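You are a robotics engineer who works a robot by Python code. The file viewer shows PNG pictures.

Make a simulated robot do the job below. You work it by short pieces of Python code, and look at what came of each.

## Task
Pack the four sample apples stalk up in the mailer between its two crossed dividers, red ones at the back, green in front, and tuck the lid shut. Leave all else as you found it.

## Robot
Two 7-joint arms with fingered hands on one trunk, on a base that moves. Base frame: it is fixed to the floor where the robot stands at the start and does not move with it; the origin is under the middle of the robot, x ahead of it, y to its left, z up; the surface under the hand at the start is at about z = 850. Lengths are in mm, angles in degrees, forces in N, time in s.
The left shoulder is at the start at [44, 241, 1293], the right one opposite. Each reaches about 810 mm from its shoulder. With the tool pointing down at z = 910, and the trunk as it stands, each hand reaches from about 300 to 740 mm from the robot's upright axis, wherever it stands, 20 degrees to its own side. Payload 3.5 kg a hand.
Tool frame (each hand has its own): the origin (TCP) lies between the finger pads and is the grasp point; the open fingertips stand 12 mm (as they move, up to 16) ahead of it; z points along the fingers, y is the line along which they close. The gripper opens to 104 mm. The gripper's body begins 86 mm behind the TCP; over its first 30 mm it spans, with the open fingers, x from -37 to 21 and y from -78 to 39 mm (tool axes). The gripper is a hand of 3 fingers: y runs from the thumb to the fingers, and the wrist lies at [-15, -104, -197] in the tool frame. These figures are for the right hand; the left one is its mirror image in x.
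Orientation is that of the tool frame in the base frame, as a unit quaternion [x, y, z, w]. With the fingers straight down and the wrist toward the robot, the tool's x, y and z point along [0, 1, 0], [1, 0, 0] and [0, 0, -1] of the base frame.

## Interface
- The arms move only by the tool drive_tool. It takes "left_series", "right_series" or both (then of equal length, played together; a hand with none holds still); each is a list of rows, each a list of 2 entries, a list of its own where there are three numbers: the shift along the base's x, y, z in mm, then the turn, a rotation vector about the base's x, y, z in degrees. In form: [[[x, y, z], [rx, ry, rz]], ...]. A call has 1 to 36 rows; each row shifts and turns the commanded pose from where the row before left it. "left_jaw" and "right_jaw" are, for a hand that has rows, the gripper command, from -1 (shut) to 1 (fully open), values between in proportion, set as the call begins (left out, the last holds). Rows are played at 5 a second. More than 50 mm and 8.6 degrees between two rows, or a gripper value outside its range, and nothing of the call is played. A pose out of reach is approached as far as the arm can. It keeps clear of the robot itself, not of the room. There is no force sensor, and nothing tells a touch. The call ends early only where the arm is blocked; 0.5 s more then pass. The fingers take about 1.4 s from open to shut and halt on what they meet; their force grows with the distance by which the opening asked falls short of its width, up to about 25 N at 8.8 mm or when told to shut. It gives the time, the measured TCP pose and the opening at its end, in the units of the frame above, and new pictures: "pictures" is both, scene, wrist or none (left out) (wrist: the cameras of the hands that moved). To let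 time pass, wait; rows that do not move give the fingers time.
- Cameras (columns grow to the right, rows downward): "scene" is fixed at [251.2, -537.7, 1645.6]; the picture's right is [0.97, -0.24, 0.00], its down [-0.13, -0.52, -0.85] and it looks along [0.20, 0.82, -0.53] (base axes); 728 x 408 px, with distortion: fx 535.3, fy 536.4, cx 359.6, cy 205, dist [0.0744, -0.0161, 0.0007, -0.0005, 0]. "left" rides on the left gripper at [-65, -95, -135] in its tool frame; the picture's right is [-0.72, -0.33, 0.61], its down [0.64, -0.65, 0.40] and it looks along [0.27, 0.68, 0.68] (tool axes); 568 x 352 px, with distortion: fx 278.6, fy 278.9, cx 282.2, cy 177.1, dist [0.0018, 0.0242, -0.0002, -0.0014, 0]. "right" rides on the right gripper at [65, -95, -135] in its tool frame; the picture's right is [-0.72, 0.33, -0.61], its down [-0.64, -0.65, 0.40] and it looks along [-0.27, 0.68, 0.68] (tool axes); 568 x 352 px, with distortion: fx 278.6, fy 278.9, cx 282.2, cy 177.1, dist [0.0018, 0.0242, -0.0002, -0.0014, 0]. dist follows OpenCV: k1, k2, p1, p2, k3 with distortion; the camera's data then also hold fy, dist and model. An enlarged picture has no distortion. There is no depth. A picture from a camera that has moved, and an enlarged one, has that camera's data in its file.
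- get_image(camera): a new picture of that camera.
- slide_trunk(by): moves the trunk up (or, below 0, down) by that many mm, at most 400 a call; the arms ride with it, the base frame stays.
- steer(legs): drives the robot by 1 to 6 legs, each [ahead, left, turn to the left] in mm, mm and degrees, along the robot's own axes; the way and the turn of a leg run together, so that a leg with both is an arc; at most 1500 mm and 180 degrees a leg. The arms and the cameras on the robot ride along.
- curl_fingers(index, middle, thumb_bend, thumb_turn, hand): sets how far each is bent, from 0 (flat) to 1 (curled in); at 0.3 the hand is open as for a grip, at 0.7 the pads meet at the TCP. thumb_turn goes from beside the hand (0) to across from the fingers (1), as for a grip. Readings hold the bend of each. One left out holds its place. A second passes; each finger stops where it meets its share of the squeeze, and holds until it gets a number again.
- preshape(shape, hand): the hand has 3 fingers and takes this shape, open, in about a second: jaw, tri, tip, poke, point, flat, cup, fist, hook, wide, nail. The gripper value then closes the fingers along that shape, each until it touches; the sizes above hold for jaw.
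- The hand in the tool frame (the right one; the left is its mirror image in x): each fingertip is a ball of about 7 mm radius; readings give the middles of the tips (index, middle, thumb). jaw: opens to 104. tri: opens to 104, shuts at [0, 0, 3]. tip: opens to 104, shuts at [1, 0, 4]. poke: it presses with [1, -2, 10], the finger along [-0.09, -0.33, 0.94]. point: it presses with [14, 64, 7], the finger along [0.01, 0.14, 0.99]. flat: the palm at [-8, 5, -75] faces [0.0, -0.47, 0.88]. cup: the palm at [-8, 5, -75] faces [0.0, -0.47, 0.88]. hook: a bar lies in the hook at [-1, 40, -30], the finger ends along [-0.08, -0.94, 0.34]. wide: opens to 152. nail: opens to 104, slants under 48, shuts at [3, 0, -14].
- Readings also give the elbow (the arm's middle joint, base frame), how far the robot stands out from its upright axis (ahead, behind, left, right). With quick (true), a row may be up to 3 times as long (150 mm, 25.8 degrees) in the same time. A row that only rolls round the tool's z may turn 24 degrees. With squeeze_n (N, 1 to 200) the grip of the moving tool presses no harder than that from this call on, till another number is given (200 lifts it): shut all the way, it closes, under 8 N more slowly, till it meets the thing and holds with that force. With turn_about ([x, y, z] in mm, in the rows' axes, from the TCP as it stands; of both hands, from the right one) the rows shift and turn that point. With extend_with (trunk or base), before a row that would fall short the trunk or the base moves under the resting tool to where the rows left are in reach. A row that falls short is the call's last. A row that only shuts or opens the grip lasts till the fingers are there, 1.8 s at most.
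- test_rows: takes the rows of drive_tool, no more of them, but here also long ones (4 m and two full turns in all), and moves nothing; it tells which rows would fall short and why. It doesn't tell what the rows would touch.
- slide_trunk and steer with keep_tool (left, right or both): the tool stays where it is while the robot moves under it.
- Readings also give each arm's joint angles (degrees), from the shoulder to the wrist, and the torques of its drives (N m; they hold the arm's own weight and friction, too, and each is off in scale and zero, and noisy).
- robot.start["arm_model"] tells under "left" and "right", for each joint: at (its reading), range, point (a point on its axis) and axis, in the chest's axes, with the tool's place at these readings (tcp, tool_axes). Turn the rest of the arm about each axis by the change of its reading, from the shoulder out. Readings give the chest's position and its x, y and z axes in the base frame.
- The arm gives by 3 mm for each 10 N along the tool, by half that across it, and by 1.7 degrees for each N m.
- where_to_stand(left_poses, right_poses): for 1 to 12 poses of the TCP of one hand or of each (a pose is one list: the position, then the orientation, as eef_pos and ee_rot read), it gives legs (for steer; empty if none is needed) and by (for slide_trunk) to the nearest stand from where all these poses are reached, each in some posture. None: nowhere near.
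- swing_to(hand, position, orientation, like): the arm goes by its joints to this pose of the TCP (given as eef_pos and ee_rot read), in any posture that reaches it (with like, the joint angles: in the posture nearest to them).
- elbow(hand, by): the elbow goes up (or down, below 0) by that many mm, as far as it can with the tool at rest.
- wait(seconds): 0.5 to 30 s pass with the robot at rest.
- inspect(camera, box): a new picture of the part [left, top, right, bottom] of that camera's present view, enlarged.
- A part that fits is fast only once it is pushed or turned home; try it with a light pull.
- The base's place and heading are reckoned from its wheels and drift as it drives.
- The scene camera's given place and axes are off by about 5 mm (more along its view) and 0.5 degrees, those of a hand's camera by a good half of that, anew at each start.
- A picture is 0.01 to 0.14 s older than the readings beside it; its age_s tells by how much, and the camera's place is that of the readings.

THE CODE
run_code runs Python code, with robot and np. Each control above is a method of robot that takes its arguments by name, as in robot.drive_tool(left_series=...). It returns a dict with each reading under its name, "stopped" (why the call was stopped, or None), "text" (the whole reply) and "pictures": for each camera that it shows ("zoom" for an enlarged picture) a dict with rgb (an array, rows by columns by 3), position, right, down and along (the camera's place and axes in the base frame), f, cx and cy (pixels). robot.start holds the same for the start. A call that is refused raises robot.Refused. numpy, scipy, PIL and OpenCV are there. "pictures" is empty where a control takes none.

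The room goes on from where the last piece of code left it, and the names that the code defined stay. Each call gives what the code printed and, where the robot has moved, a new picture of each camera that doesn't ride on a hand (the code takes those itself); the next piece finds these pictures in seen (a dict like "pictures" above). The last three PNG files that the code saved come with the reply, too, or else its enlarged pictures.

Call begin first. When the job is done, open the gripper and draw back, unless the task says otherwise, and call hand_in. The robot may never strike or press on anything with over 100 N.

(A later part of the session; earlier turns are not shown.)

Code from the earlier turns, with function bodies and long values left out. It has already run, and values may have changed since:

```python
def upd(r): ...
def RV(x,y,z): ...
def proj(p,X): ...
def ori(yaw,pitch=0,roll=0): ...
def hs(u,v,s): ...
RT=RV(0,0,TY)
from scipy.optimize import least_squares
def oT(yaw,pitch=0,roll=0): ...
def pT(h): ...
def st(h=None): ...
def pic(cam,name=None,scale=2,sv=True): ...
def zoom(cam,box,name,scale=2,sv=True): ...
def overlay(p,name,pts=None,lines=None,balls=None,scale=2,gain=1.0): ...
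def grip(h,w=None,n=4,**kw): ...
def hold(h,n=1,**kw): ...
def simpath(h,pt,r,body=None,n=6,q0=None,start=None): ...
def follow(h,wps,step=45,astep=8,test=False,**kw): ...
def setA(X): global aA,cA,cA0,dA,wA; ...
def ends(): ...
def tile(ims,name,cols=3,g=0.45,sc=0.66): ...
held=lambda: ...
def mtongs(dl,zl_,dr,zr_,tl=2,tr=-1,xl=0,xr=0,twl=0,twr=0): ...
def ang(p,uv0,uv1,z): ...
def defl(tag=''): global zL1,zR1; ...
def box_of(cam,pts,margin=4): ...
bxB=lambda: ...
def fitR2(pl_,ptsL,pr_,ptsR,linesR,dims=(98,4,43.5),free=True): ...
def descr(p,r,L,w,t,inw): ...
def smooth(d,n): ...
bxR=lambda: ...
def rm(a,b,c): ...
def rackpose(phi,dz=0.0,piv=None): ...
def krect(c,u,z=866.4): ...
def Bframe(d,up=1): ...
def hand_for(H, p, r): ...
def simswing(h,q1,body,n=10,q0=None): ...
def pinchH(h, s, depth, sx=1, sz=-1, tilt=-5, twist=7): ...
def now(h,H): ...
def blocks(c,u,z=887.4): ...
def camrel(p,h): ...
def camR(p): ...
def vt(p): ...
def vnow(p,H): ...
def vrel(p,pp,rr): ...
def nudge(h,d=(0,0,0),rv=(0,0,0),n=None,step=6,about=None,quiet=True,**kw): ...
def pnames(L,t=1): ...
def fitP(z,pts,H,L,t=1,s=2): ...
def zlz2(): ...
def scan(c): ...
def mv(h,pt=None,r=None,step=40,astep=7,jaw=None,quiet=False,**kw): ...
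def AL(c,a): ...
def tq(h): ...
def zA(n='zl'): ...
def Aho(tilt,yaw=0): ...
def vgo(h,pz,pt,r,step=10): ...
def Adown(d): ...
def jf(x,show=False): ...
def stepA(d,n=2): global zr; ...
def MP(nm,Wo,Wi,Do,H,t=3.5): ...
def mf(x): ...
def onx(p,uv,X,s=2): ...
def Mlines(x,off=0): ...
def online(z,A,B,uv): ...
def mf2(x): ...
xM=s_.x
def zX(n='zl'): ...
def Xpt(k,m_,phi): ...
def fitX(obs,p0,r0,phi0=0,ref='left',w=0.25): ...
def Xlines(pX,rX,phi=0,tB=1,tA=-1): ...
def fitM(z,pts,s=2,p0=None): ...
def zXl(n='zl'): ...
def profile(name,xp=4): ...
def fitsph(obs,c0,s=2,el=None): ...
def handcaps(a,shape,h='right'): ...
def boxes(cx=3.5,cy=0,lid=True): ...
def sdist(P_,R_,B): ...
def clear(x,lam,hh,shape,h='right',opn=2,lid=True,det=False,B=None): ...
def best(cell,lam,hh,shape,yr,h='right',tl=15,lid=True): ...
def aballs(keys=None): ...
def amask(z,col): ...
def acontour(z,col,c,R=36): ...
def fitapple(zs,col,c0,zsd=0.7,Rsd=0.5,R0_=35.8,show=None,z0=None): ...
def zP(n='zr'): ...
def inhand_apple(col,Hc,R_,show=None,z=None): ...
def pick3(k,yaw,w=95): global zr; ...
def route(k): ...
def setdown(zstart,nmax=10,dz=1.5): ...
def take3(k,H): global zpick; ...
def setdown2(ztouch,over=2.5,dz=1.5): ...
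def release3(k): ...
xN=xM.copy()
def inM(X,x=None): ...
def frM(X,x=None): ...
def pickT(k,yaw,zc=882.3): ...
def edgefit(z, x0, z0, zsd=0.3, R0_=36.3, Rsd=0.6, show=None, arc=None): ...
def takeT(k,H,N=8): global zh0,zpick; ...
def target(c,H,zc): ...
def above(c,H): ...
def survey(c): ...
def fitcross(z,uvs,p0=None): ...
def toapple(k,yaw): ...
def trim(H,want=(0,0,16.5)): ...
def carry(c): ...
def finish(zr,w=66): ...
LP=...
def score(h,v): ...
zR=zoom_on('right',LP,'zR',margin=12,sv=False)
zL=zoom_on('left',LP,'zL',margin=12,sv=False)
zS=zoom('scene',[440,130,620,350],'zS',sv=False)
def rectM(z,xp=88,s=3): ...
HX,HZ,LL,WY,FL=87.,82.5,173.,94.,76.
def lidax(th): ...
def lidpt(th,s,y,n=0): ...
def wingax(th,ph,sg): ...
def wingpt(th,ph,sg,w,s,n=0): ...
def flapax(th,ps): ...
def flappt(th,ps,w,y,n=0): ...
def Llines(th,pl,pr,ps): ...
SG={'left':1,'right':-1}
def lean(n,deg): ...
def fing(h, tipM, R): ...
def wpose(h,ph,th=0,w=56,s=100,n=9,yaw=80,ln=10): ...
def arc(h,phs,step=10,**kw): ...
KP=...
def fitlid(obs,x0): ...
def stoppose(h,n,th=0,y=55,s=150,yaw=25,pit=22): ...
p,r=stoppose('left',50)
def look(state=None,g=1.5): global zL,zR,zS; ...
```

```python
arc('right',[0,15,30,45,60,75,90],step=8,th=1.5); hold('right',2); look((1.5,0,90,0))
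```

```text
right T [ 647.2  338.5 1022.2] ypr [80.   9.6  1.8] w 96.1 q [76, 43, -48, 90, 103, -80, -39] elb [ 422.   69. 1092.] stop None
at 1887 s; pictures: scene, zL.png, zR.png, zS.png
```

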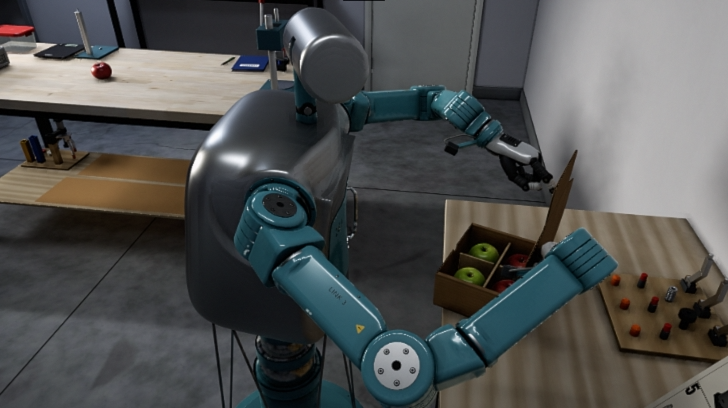

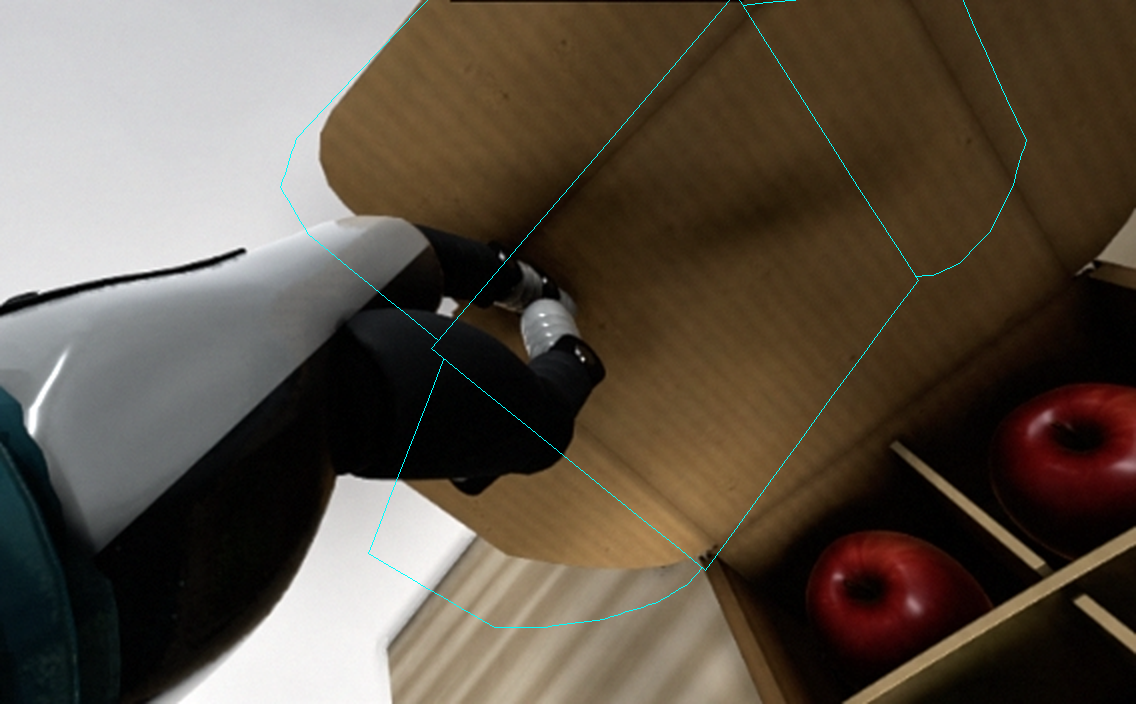

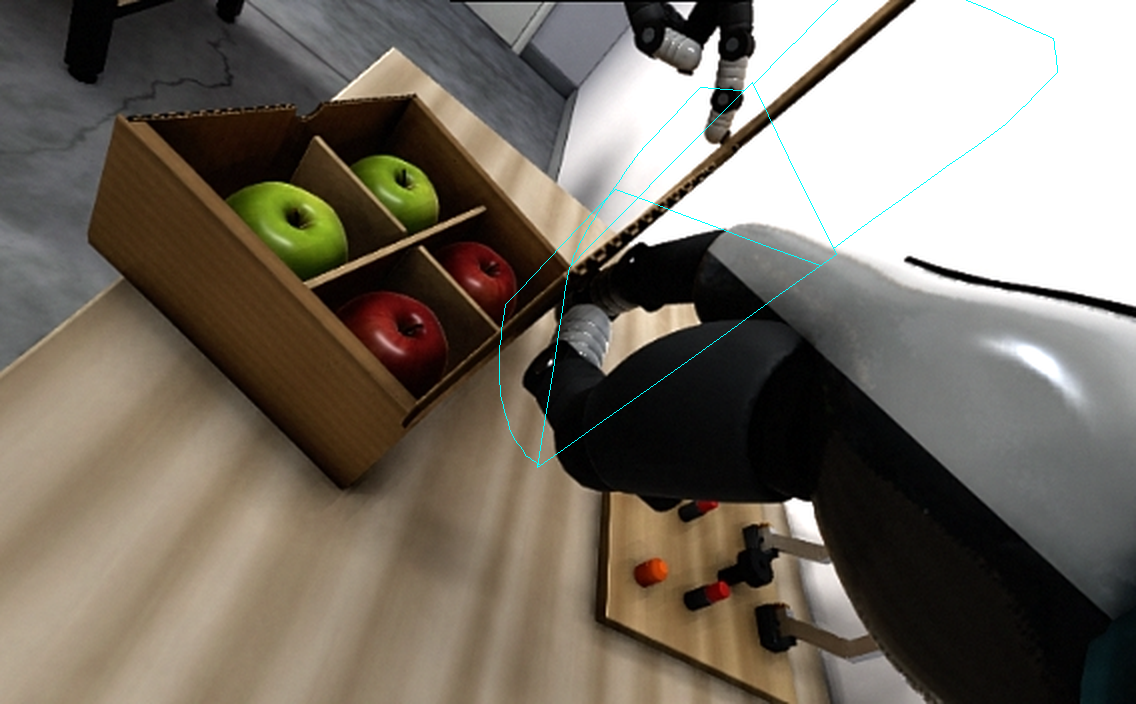

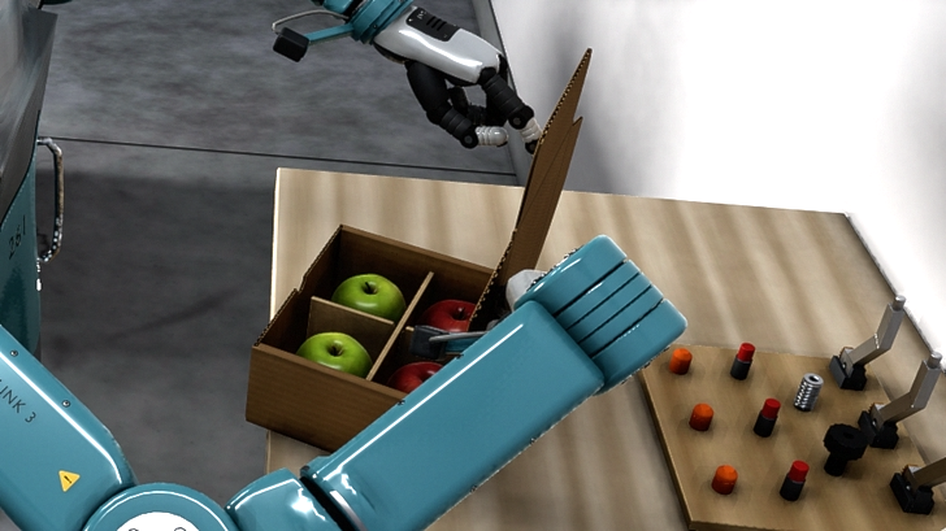

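```python
zR_push=zR; zL_push=zL
nudge('right',[22,-8,0],step=5); nudge('left',[-25,5,0],step=6); hold('right',2); look()
print(xN[:4])
```

```text
[617.27 507.78 853.64  -0.26]
at 1891 s; pictures: scene, zL.png, zR.png, zS.png
```

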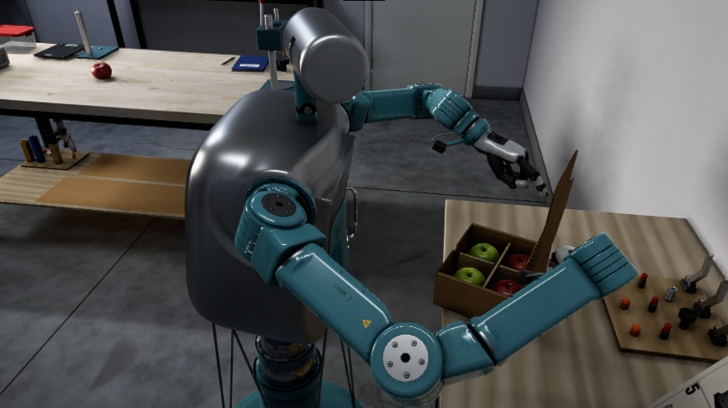

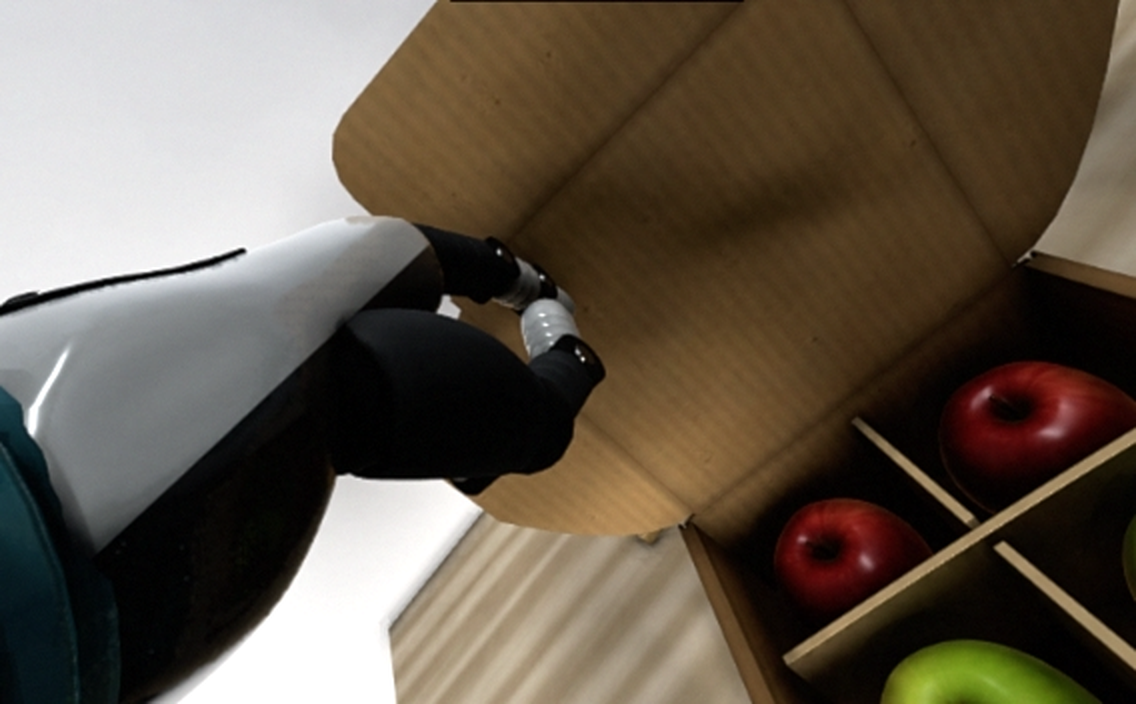

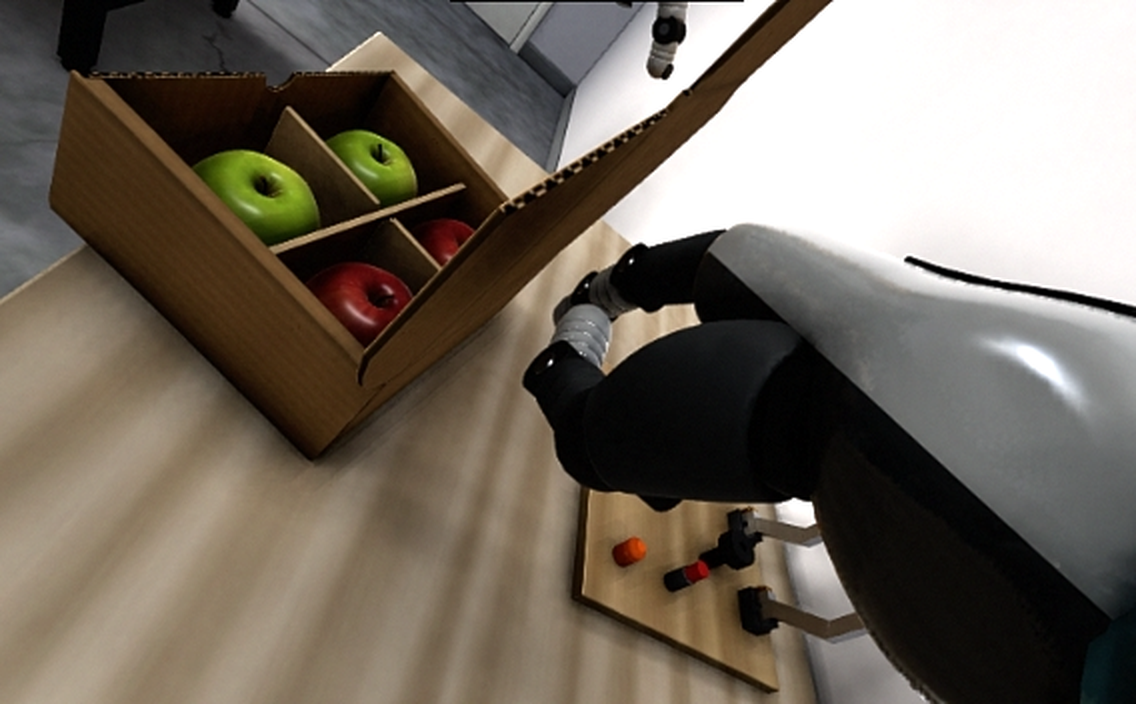

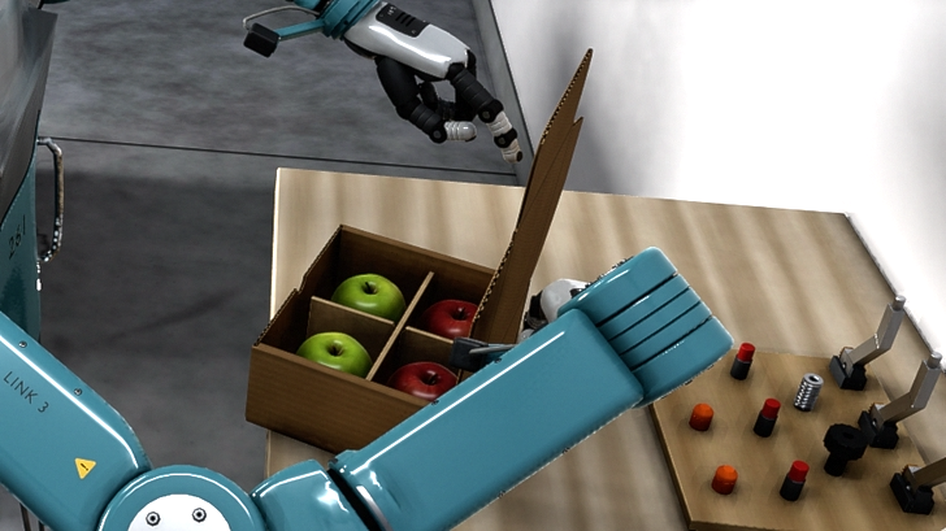

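```python
xHOME=xN.copy()
def fitM2(obs,x0=None):
    x0=xN if x0 is None else x0
    def f(x): return np.r_[np.concatenate([proj(z,x[:3]+RV(0,0,x[3]).apply(MP(k,*xM[4:8])))[0]-hs(*uv,2) for z,d in obs for k,uv in d.items()]),0.5*(x[2]-xHOME[2])]
    s=least_squares(f,x0[:4]); x=x0.copy(); x[:4]=s.x; print('mailer',s.x.round(1),'rms',np.std(s.fun).round(2),'shift from home',(s.x-xHOME[:4]).round(1)); return x
xN=fitM2([(zR,dict(frot=(72,71),frob=(50,208),brob=(313,460),flot=(392,71))),(zR_push,dict(frot=(119,114),frob=(88,241),brob=(343,490),flot=(415,94)))])
xl=fitlid([(zR,dict(Rtip=(501,207),Rlow=(363,352),TR=(688,92))),(zL,dict(FL=(333,145)))],[0,0,10,0])
overlay(zR,'zR',lines=Mlines(xN)+Llines(*xl),gain=1.5); overlay(zR_push,'zRp',lines=Mlines(xN)+Llines(*xl),gain=1.5);overlay(zL,'zL',lines=Mlines(xN)+Llines(*xl),gain=1.5)
```

```text
mailer [590.7 533.  854.7 -21.4] rms 0.7 shift from home [-26.6  25.3   1.1 -21.1]
lid th,phL,phR,psi [-2.6  0.   2.7 -4.1] rms 2.1
at 1891 s; pictures: zR.png, zRp.png, zL.png
```

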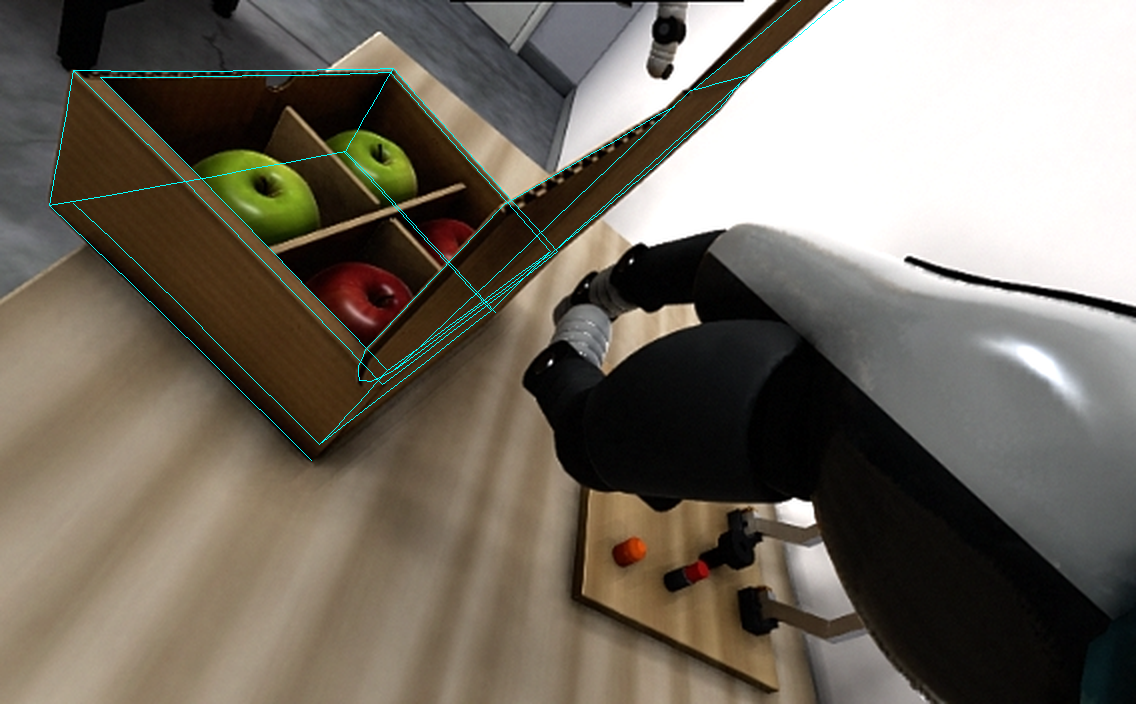

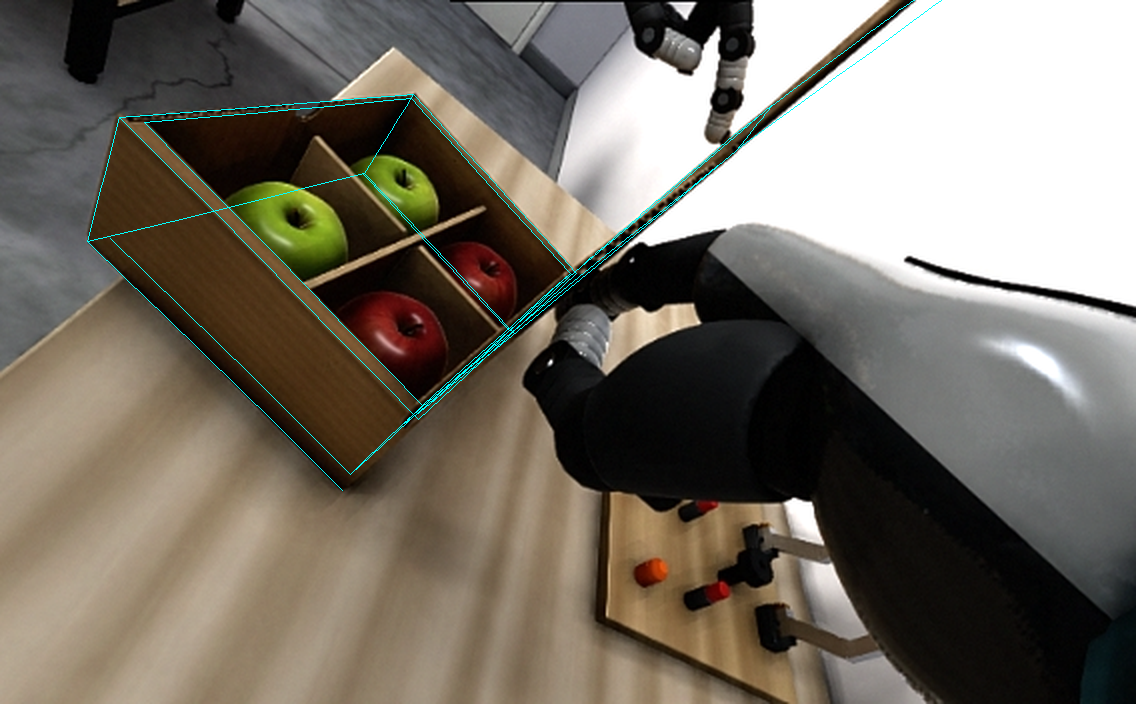

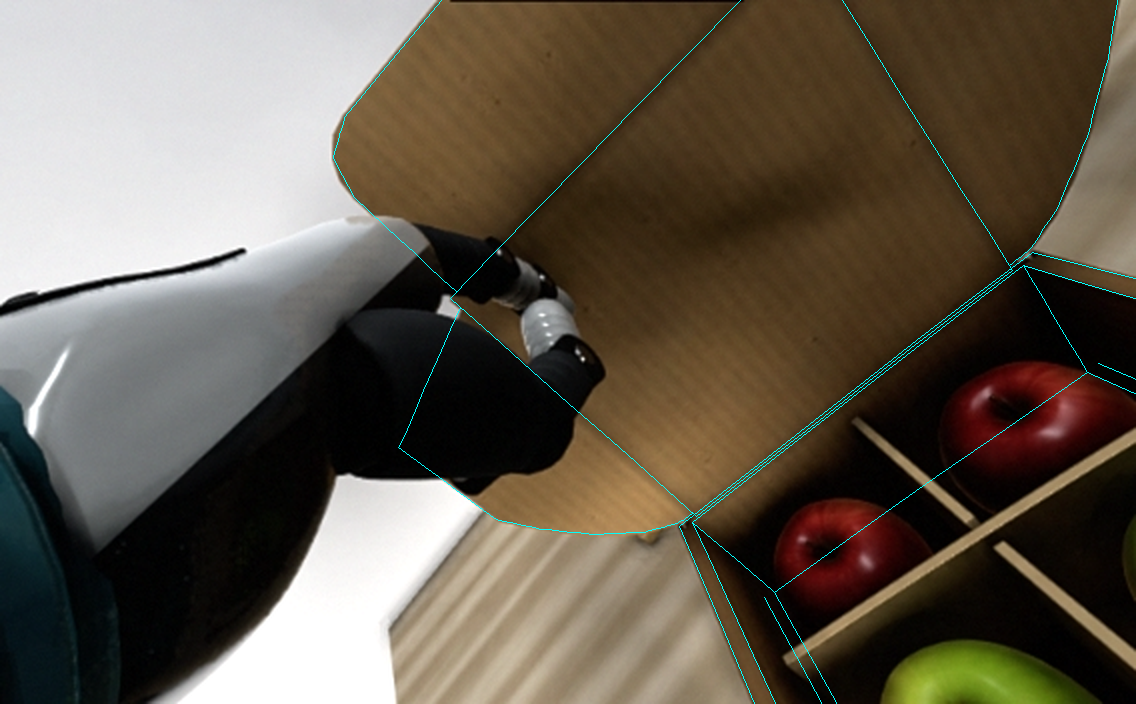

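```python
def dM(v): return RV(0,0,xN[3]).apply(np.array(v,float))
def oM(yaw,pit=0,rol=0): return oT(yaw+xN[3],pit,rol)
mv('left',[540,720,1120],oT(-50,10),step=25)
nudge('right',dM([0,-60,15]),step=15)
follow('right',[(frM([10,-260,200]),oM(90,5)),(frM([-10,-200,200]),oM(90))],step=25,astep=6)
upd(robot.preshape(shape='jaw',hand='right')); grip('right',34,n=4)
simpath('right',frM([42,-101.3,72]),oM(90),n=2)
follow('right',[(frM([10,-110,150]),oM(90)),(frM([42,-101.3,110]),oM(90))],step=15,astep=6); hold('right',2)
look(xl); overlay(zR,'zR',lines=Mlines(xN),gain=1.5); print(inM(vt(zR)[0]))
```

```text
left T [ 540.8  720.4 1120.4] ypr [-49.8  10.2   0.1] w 95.6 q [92, 74, -52, 126, 103, -69, 6] elb [ 302. 1022. 1167.] stop None
right T [ 507.2  350.9 1055.8] ypr [68.3  0.2 -0.2] w 96.0 q [80, 56, -47, 130, 97, -80, 4] elb [ 382.   21. 1120.] stop None
right w 34.5 [[5.9, 24.7, 4.2], [-11.3, 23.9, 3.7], [0.5, -24.4, 3.5]] [0.57, 0.57, 0.57, 1.0] None
[73, 47, -53, 122, 83, -76, 0] 0.0 elb [ 406.   55. 1080.] wr [ 526.  284. 1188.] 
[69, 38, -60, 110, 75, -71, -5] 0.0 elb [ 424.   93. 1050.] wr [ 569.  321. 1124.] 
right T [593.9 422.5 963.4] ypr [68.9 -0.2  0.1] w 34.5 q [75, 39, -60, 111, 79, -72, -4] elb [ 430.   91. 1074.] stop None
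[  41.4  -103.09  106.96]
at 1903 s; pictures: scene, zL.png, zS.png, zR.png
```

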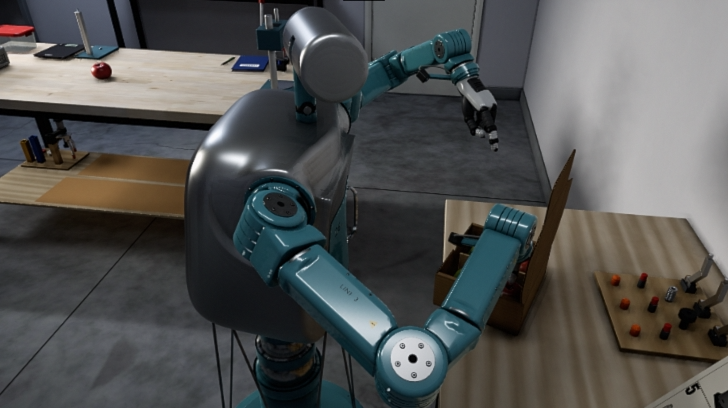

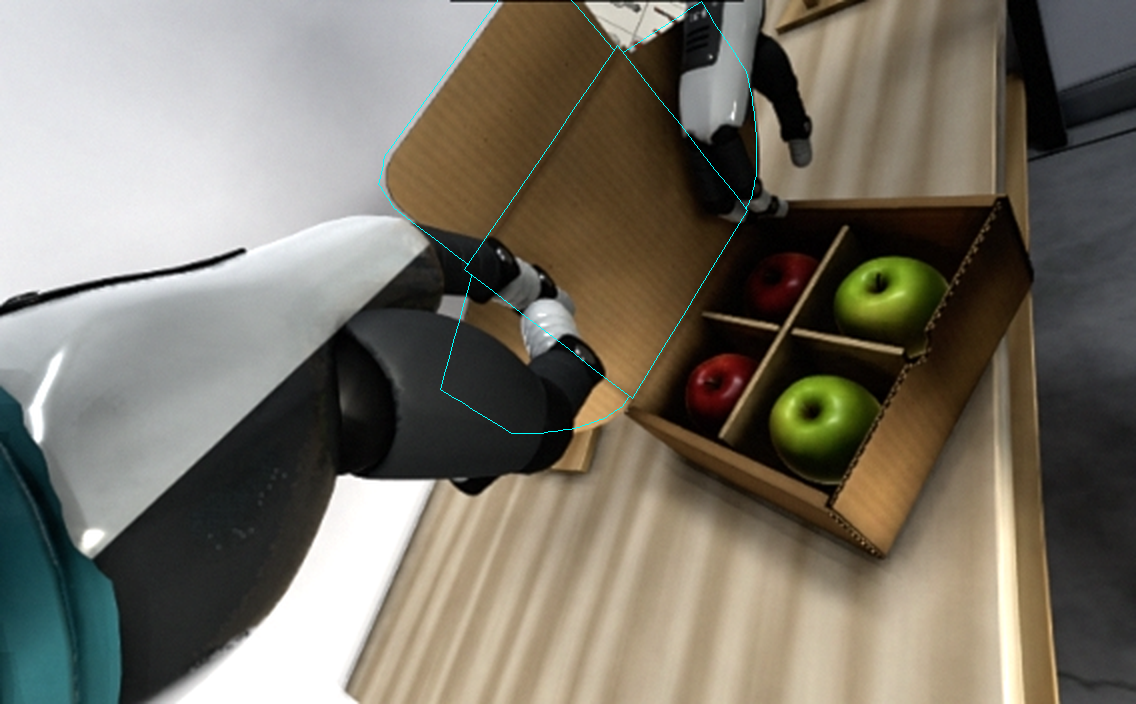

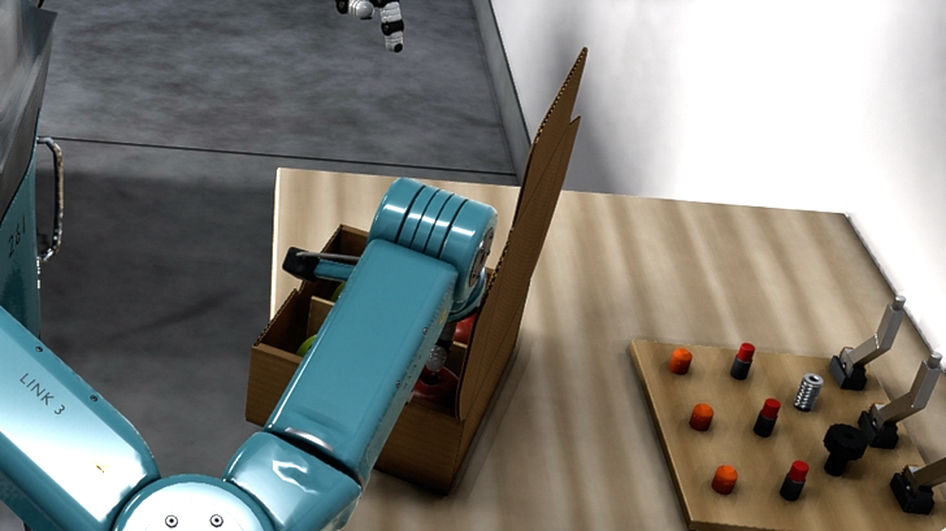

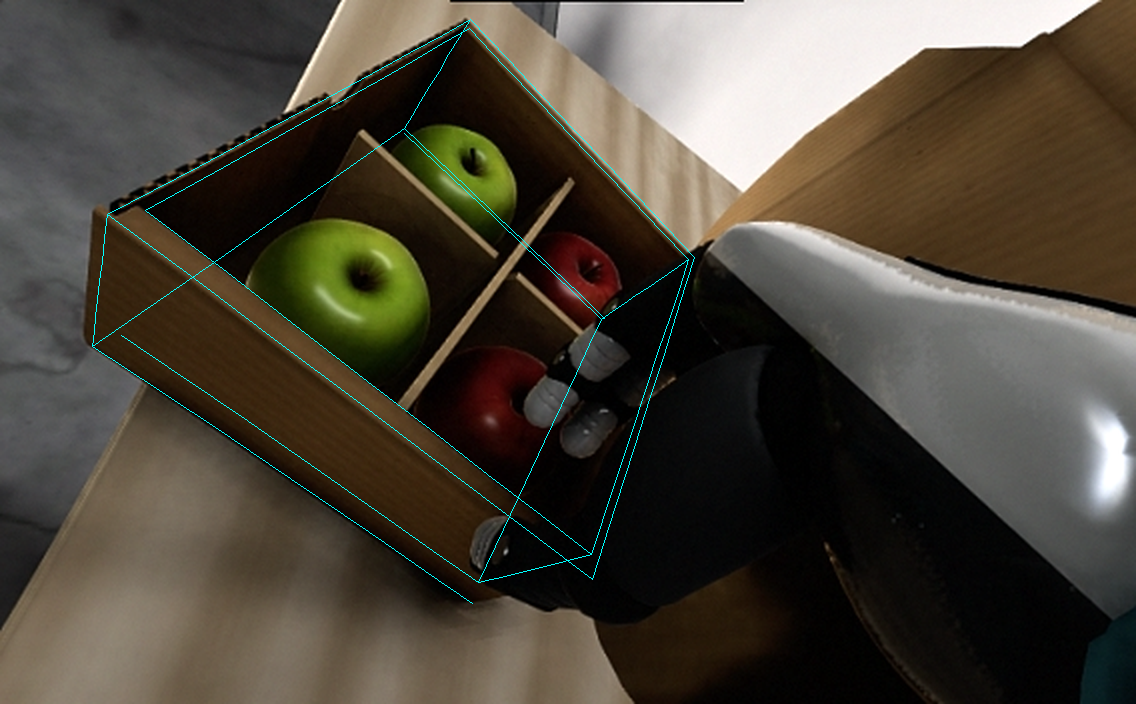

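```python
xN=fitM2([(zR,dict(frot=(95,207),frob=(85,343),flot=(469,18),brob=(478,606)))])
Rw=RT*RV(0,0,xN[3])*lean([-1,0,0],13)*ori(90)
vgo('right',zR,frM([40,-101.3,100]),Rw,step=6); hold('right',1); z=pic('right','z',sv=False)
vgo('right',z,frM([42,-101.3,72]),Rw,step=6); hold('right',1); grip('right',None,n=5,squeeze_n=15); look(xl); overlay(zR,'zR',lines=Mlines(xN),gain=1.5); print(inM(vt(zR)[0]))
```

```text
mailer [589.  531.7 857.5 -21.4] rms 1.34 shift from home [-28.2  24.    3.8 -21.1]
right w 6.0 [[6.8, 9.7, 4.2], [-11.2, 10.0, 4.0], [-0.1, -9.4, 2.3]] [0.68, 0.68, 0.67, 1.0] None
[  43.48 -101.49   69.71]
at 1909 s; pictures: scene, zL.png, zS.png, zR.png
```

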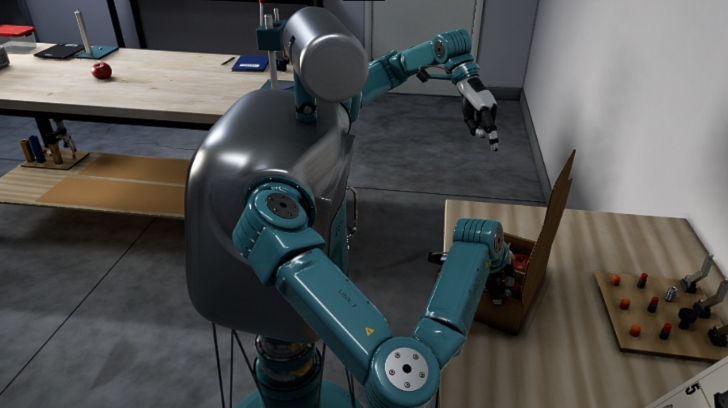

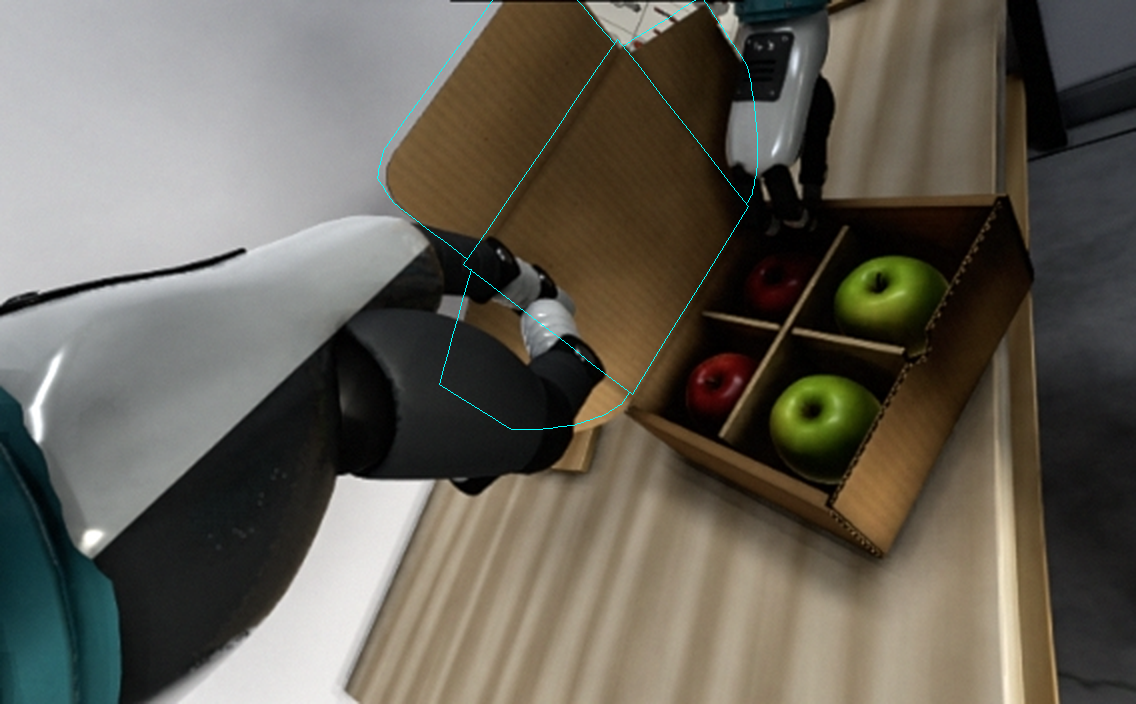

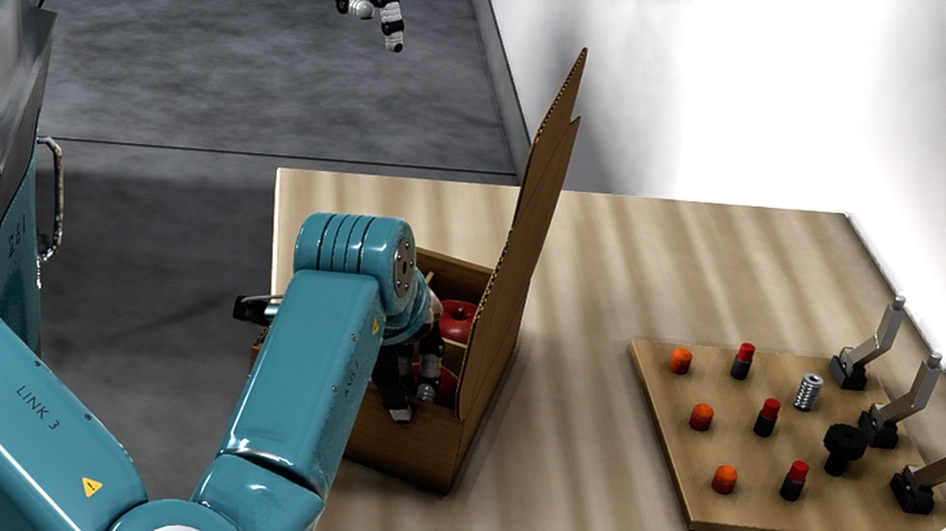

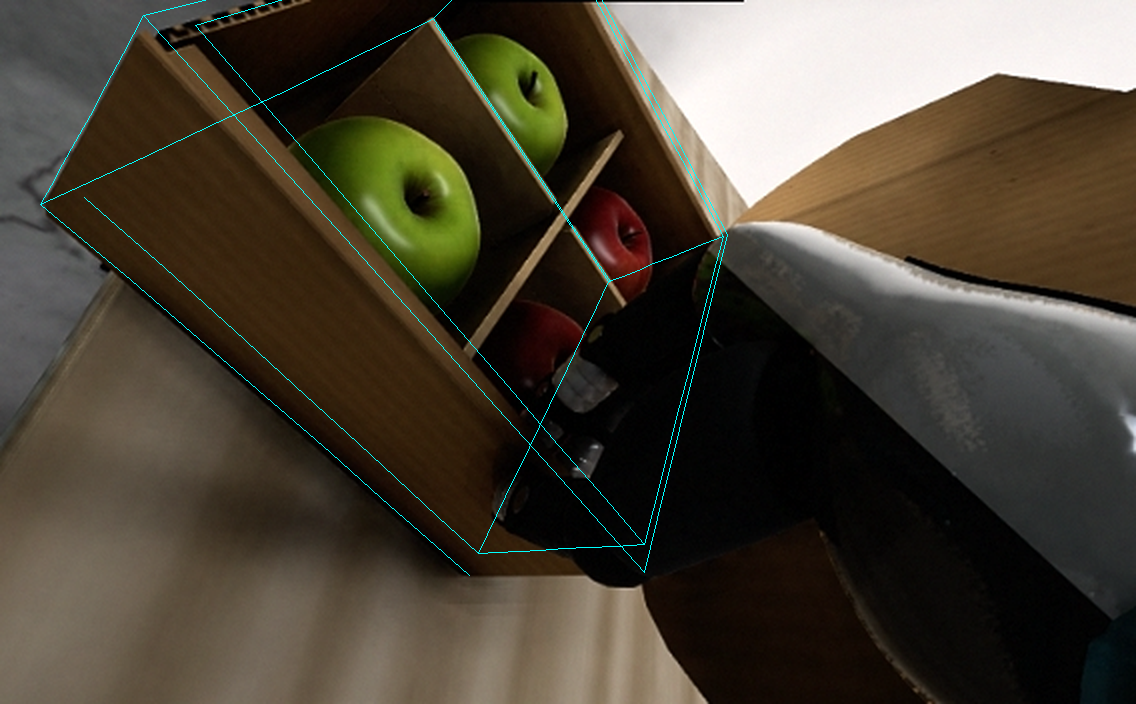

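```python
xN[:3]=[590,532.5,853.8]
xG=xHOME.copy(); xG[0]+=5
pin=inM(pT('right')); x_start=xN.copy()
def slide(f0,f1,n=10):
    rows=[]
    g=lambda f: frM(pin,x_start+(xG-x_start)*f)
    for i in range(n):
        a=f0+(f1-f0)*i/n; b=f0+(f1-f0)*(i+1)/n; d=g(b)-g(a); d[2]=0
        rows.append([RT.apply(d).tolist(),[0,0,float((xG[3]-x_start[3])*(b-a))]])
    r=upd(robot.drive_tool(right_series=rows)); st('right'); xx=x_start+(xG-x_start)*f1; return xx
xN=slide(0,0.5); hold('right',1); look(xl); overlay(zL,'zL',lines=Mlines(xN),gain=1.5)
```

```text
right T [628.4 413.1 930. ] ypr [ 79.    0.3 -13. ] w 5.5 q [73, 40, -64, 108, 74, -65, -22] elb [ 424.   91. 1064.] stop None
at 1911 s; pictures: scene, zR.png, zS.png, zL.png
```

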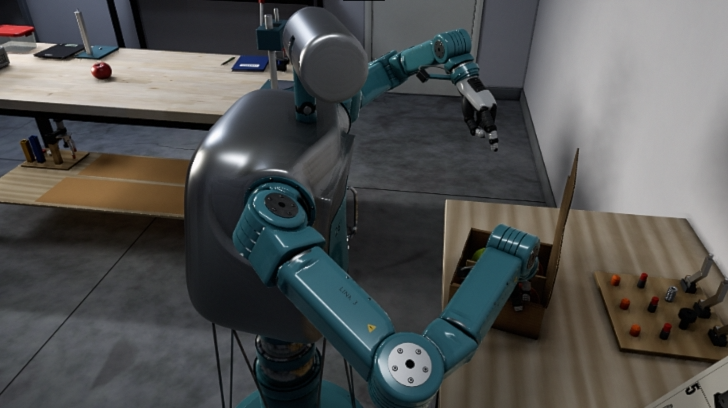

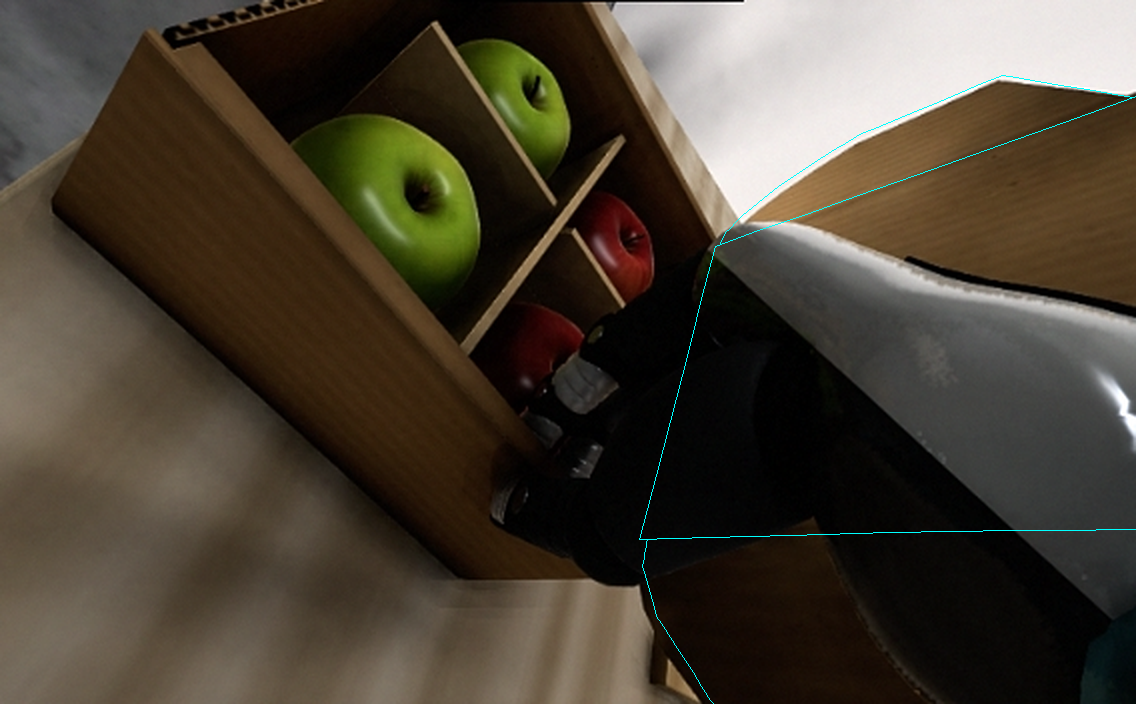

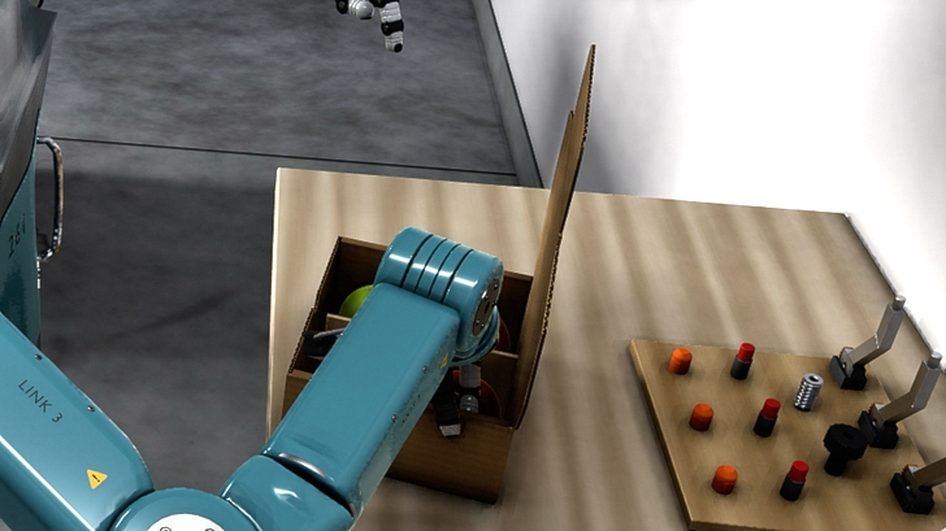

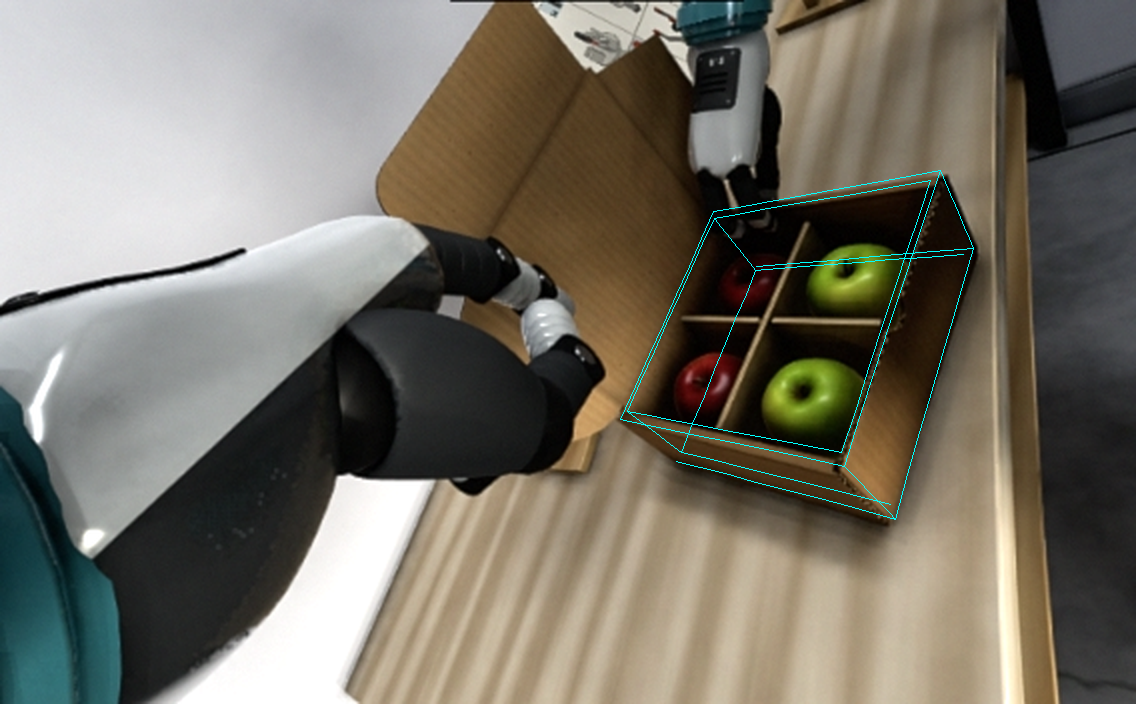

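```python
xN=slide(0.5,1.04); hold('right',1); grip('right',32,n=4); nudge('right',[-10,0,42],step=8); nudge('right',[-30,-10,40],step=15); hold('right',2); look(); overlay(zL,'zL',lines=Mlines(xN),gain=1.5)
```

```text
right T [666.  406.1 930.2] ypr [ 90.8   0.5 -12.7] w 5.2 q [75, 35, -62, 92, 87, -68, -46] elb [ 441.  110. 1068.] stop None
right w 30.7 [[6.0, 23.7, 4.2], [-9.9, 23.3, 4.2], [-0.2, -24.0, 2.7]] [0.57, 0.58, 0.58, 1.0] None
at 1919 s; pictures: scene, zR.png, zS.png, zL.png
```

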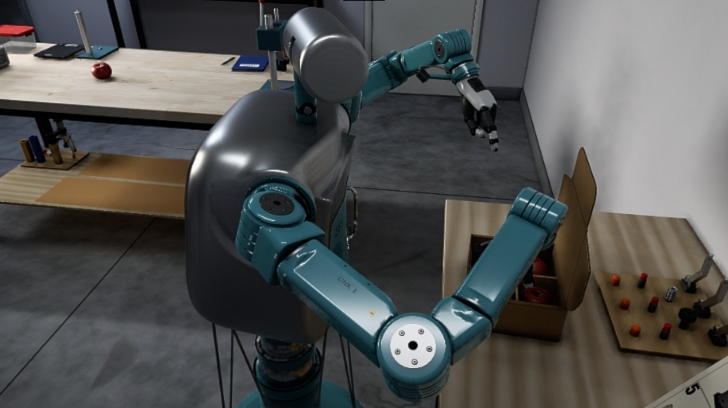

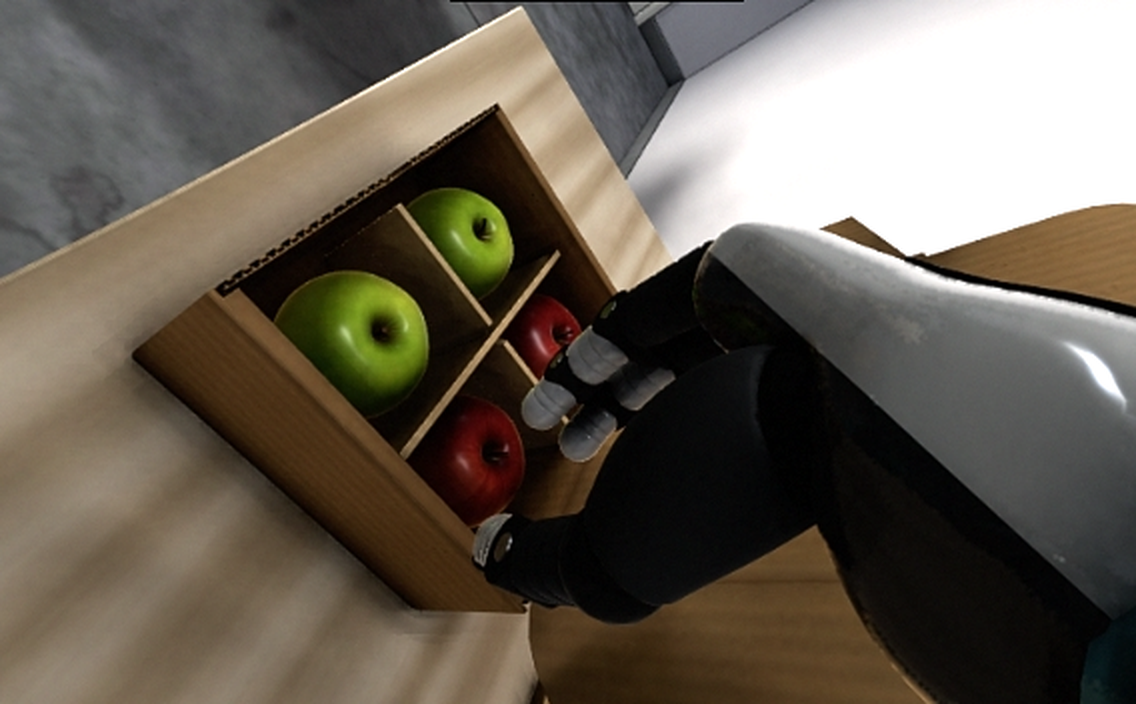

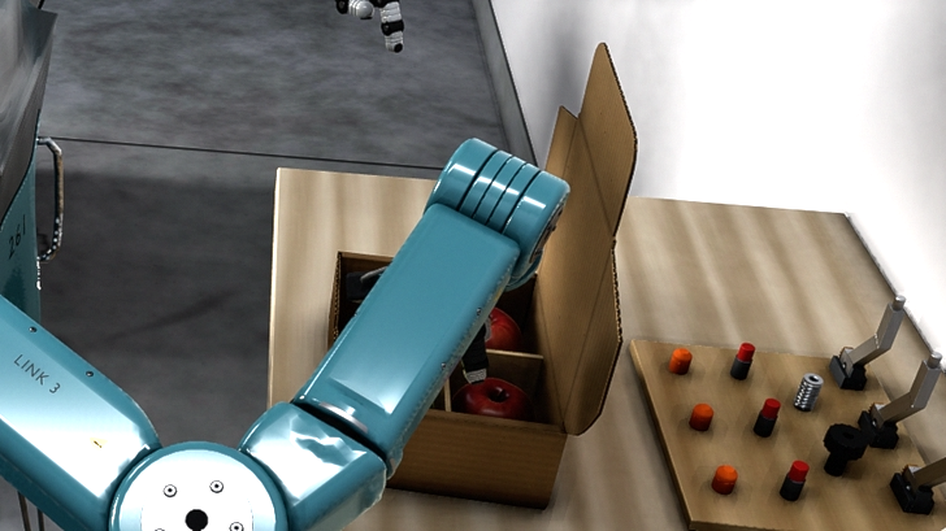

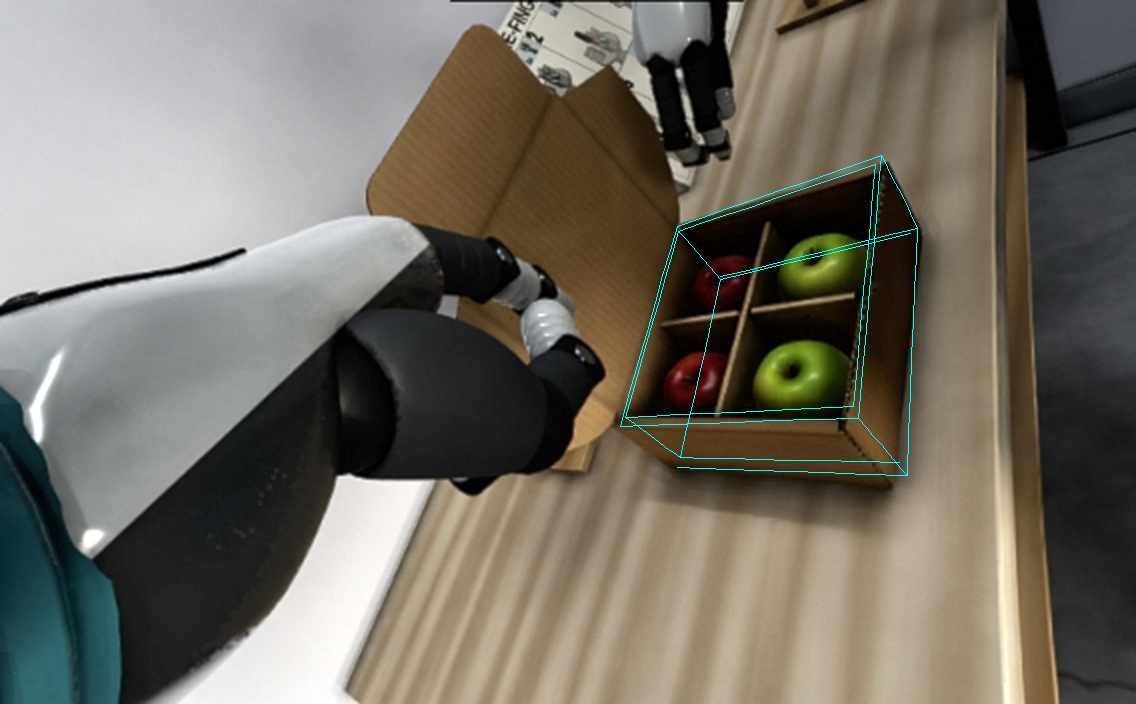

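```python
follow('right',[([580,370,1060],oT(65,5)),([550,290,1130],oT(48,12))],step=30,astep=6)
upd(robot.preshape(shape='jaw',hand='left')); follow('left',[([550,726,1130],oT(-48,12))],step=30,astep=6); grip('left',31,n=4); hold('left',1)
LP2=np.r_[LP,[[528,403,855],[528,613,855],[705,403,855],[705,613,855]]]
zR=zoom('right',[0,0,400,300],'zR',sv=False); zL=zoom('left',[168,0,568,300],'zL',sv=False); overlay(zR,'zR',gain=1.5); overlay(zL,'zL',gain=1.5)
```

```text
right T [ 551.2  290.9 1130.2] ypr [48.  12.1 -0.3] w 30.7 q [86, 70, -44, 127, 98, -71, 10] elb [ 320.  -16. 1157.] stop None
left T [ 547.9  725.  1130.8] ypr [-48.   12.3  -0.1] w 98.0 q [92, 74, -51, 125, 103, -68, 6] elb [ 300. 1027. 1167.] stop None
left w 31.4 [[-5.5, 23.0, 4.5], [10.3, 22.6, 3.9], [-0.2, -23.9, 2.6]] [0.58, 0.58, 0.58, 1.0] None
at 1926 s; pictures: scene, zR.png, zL.png
```

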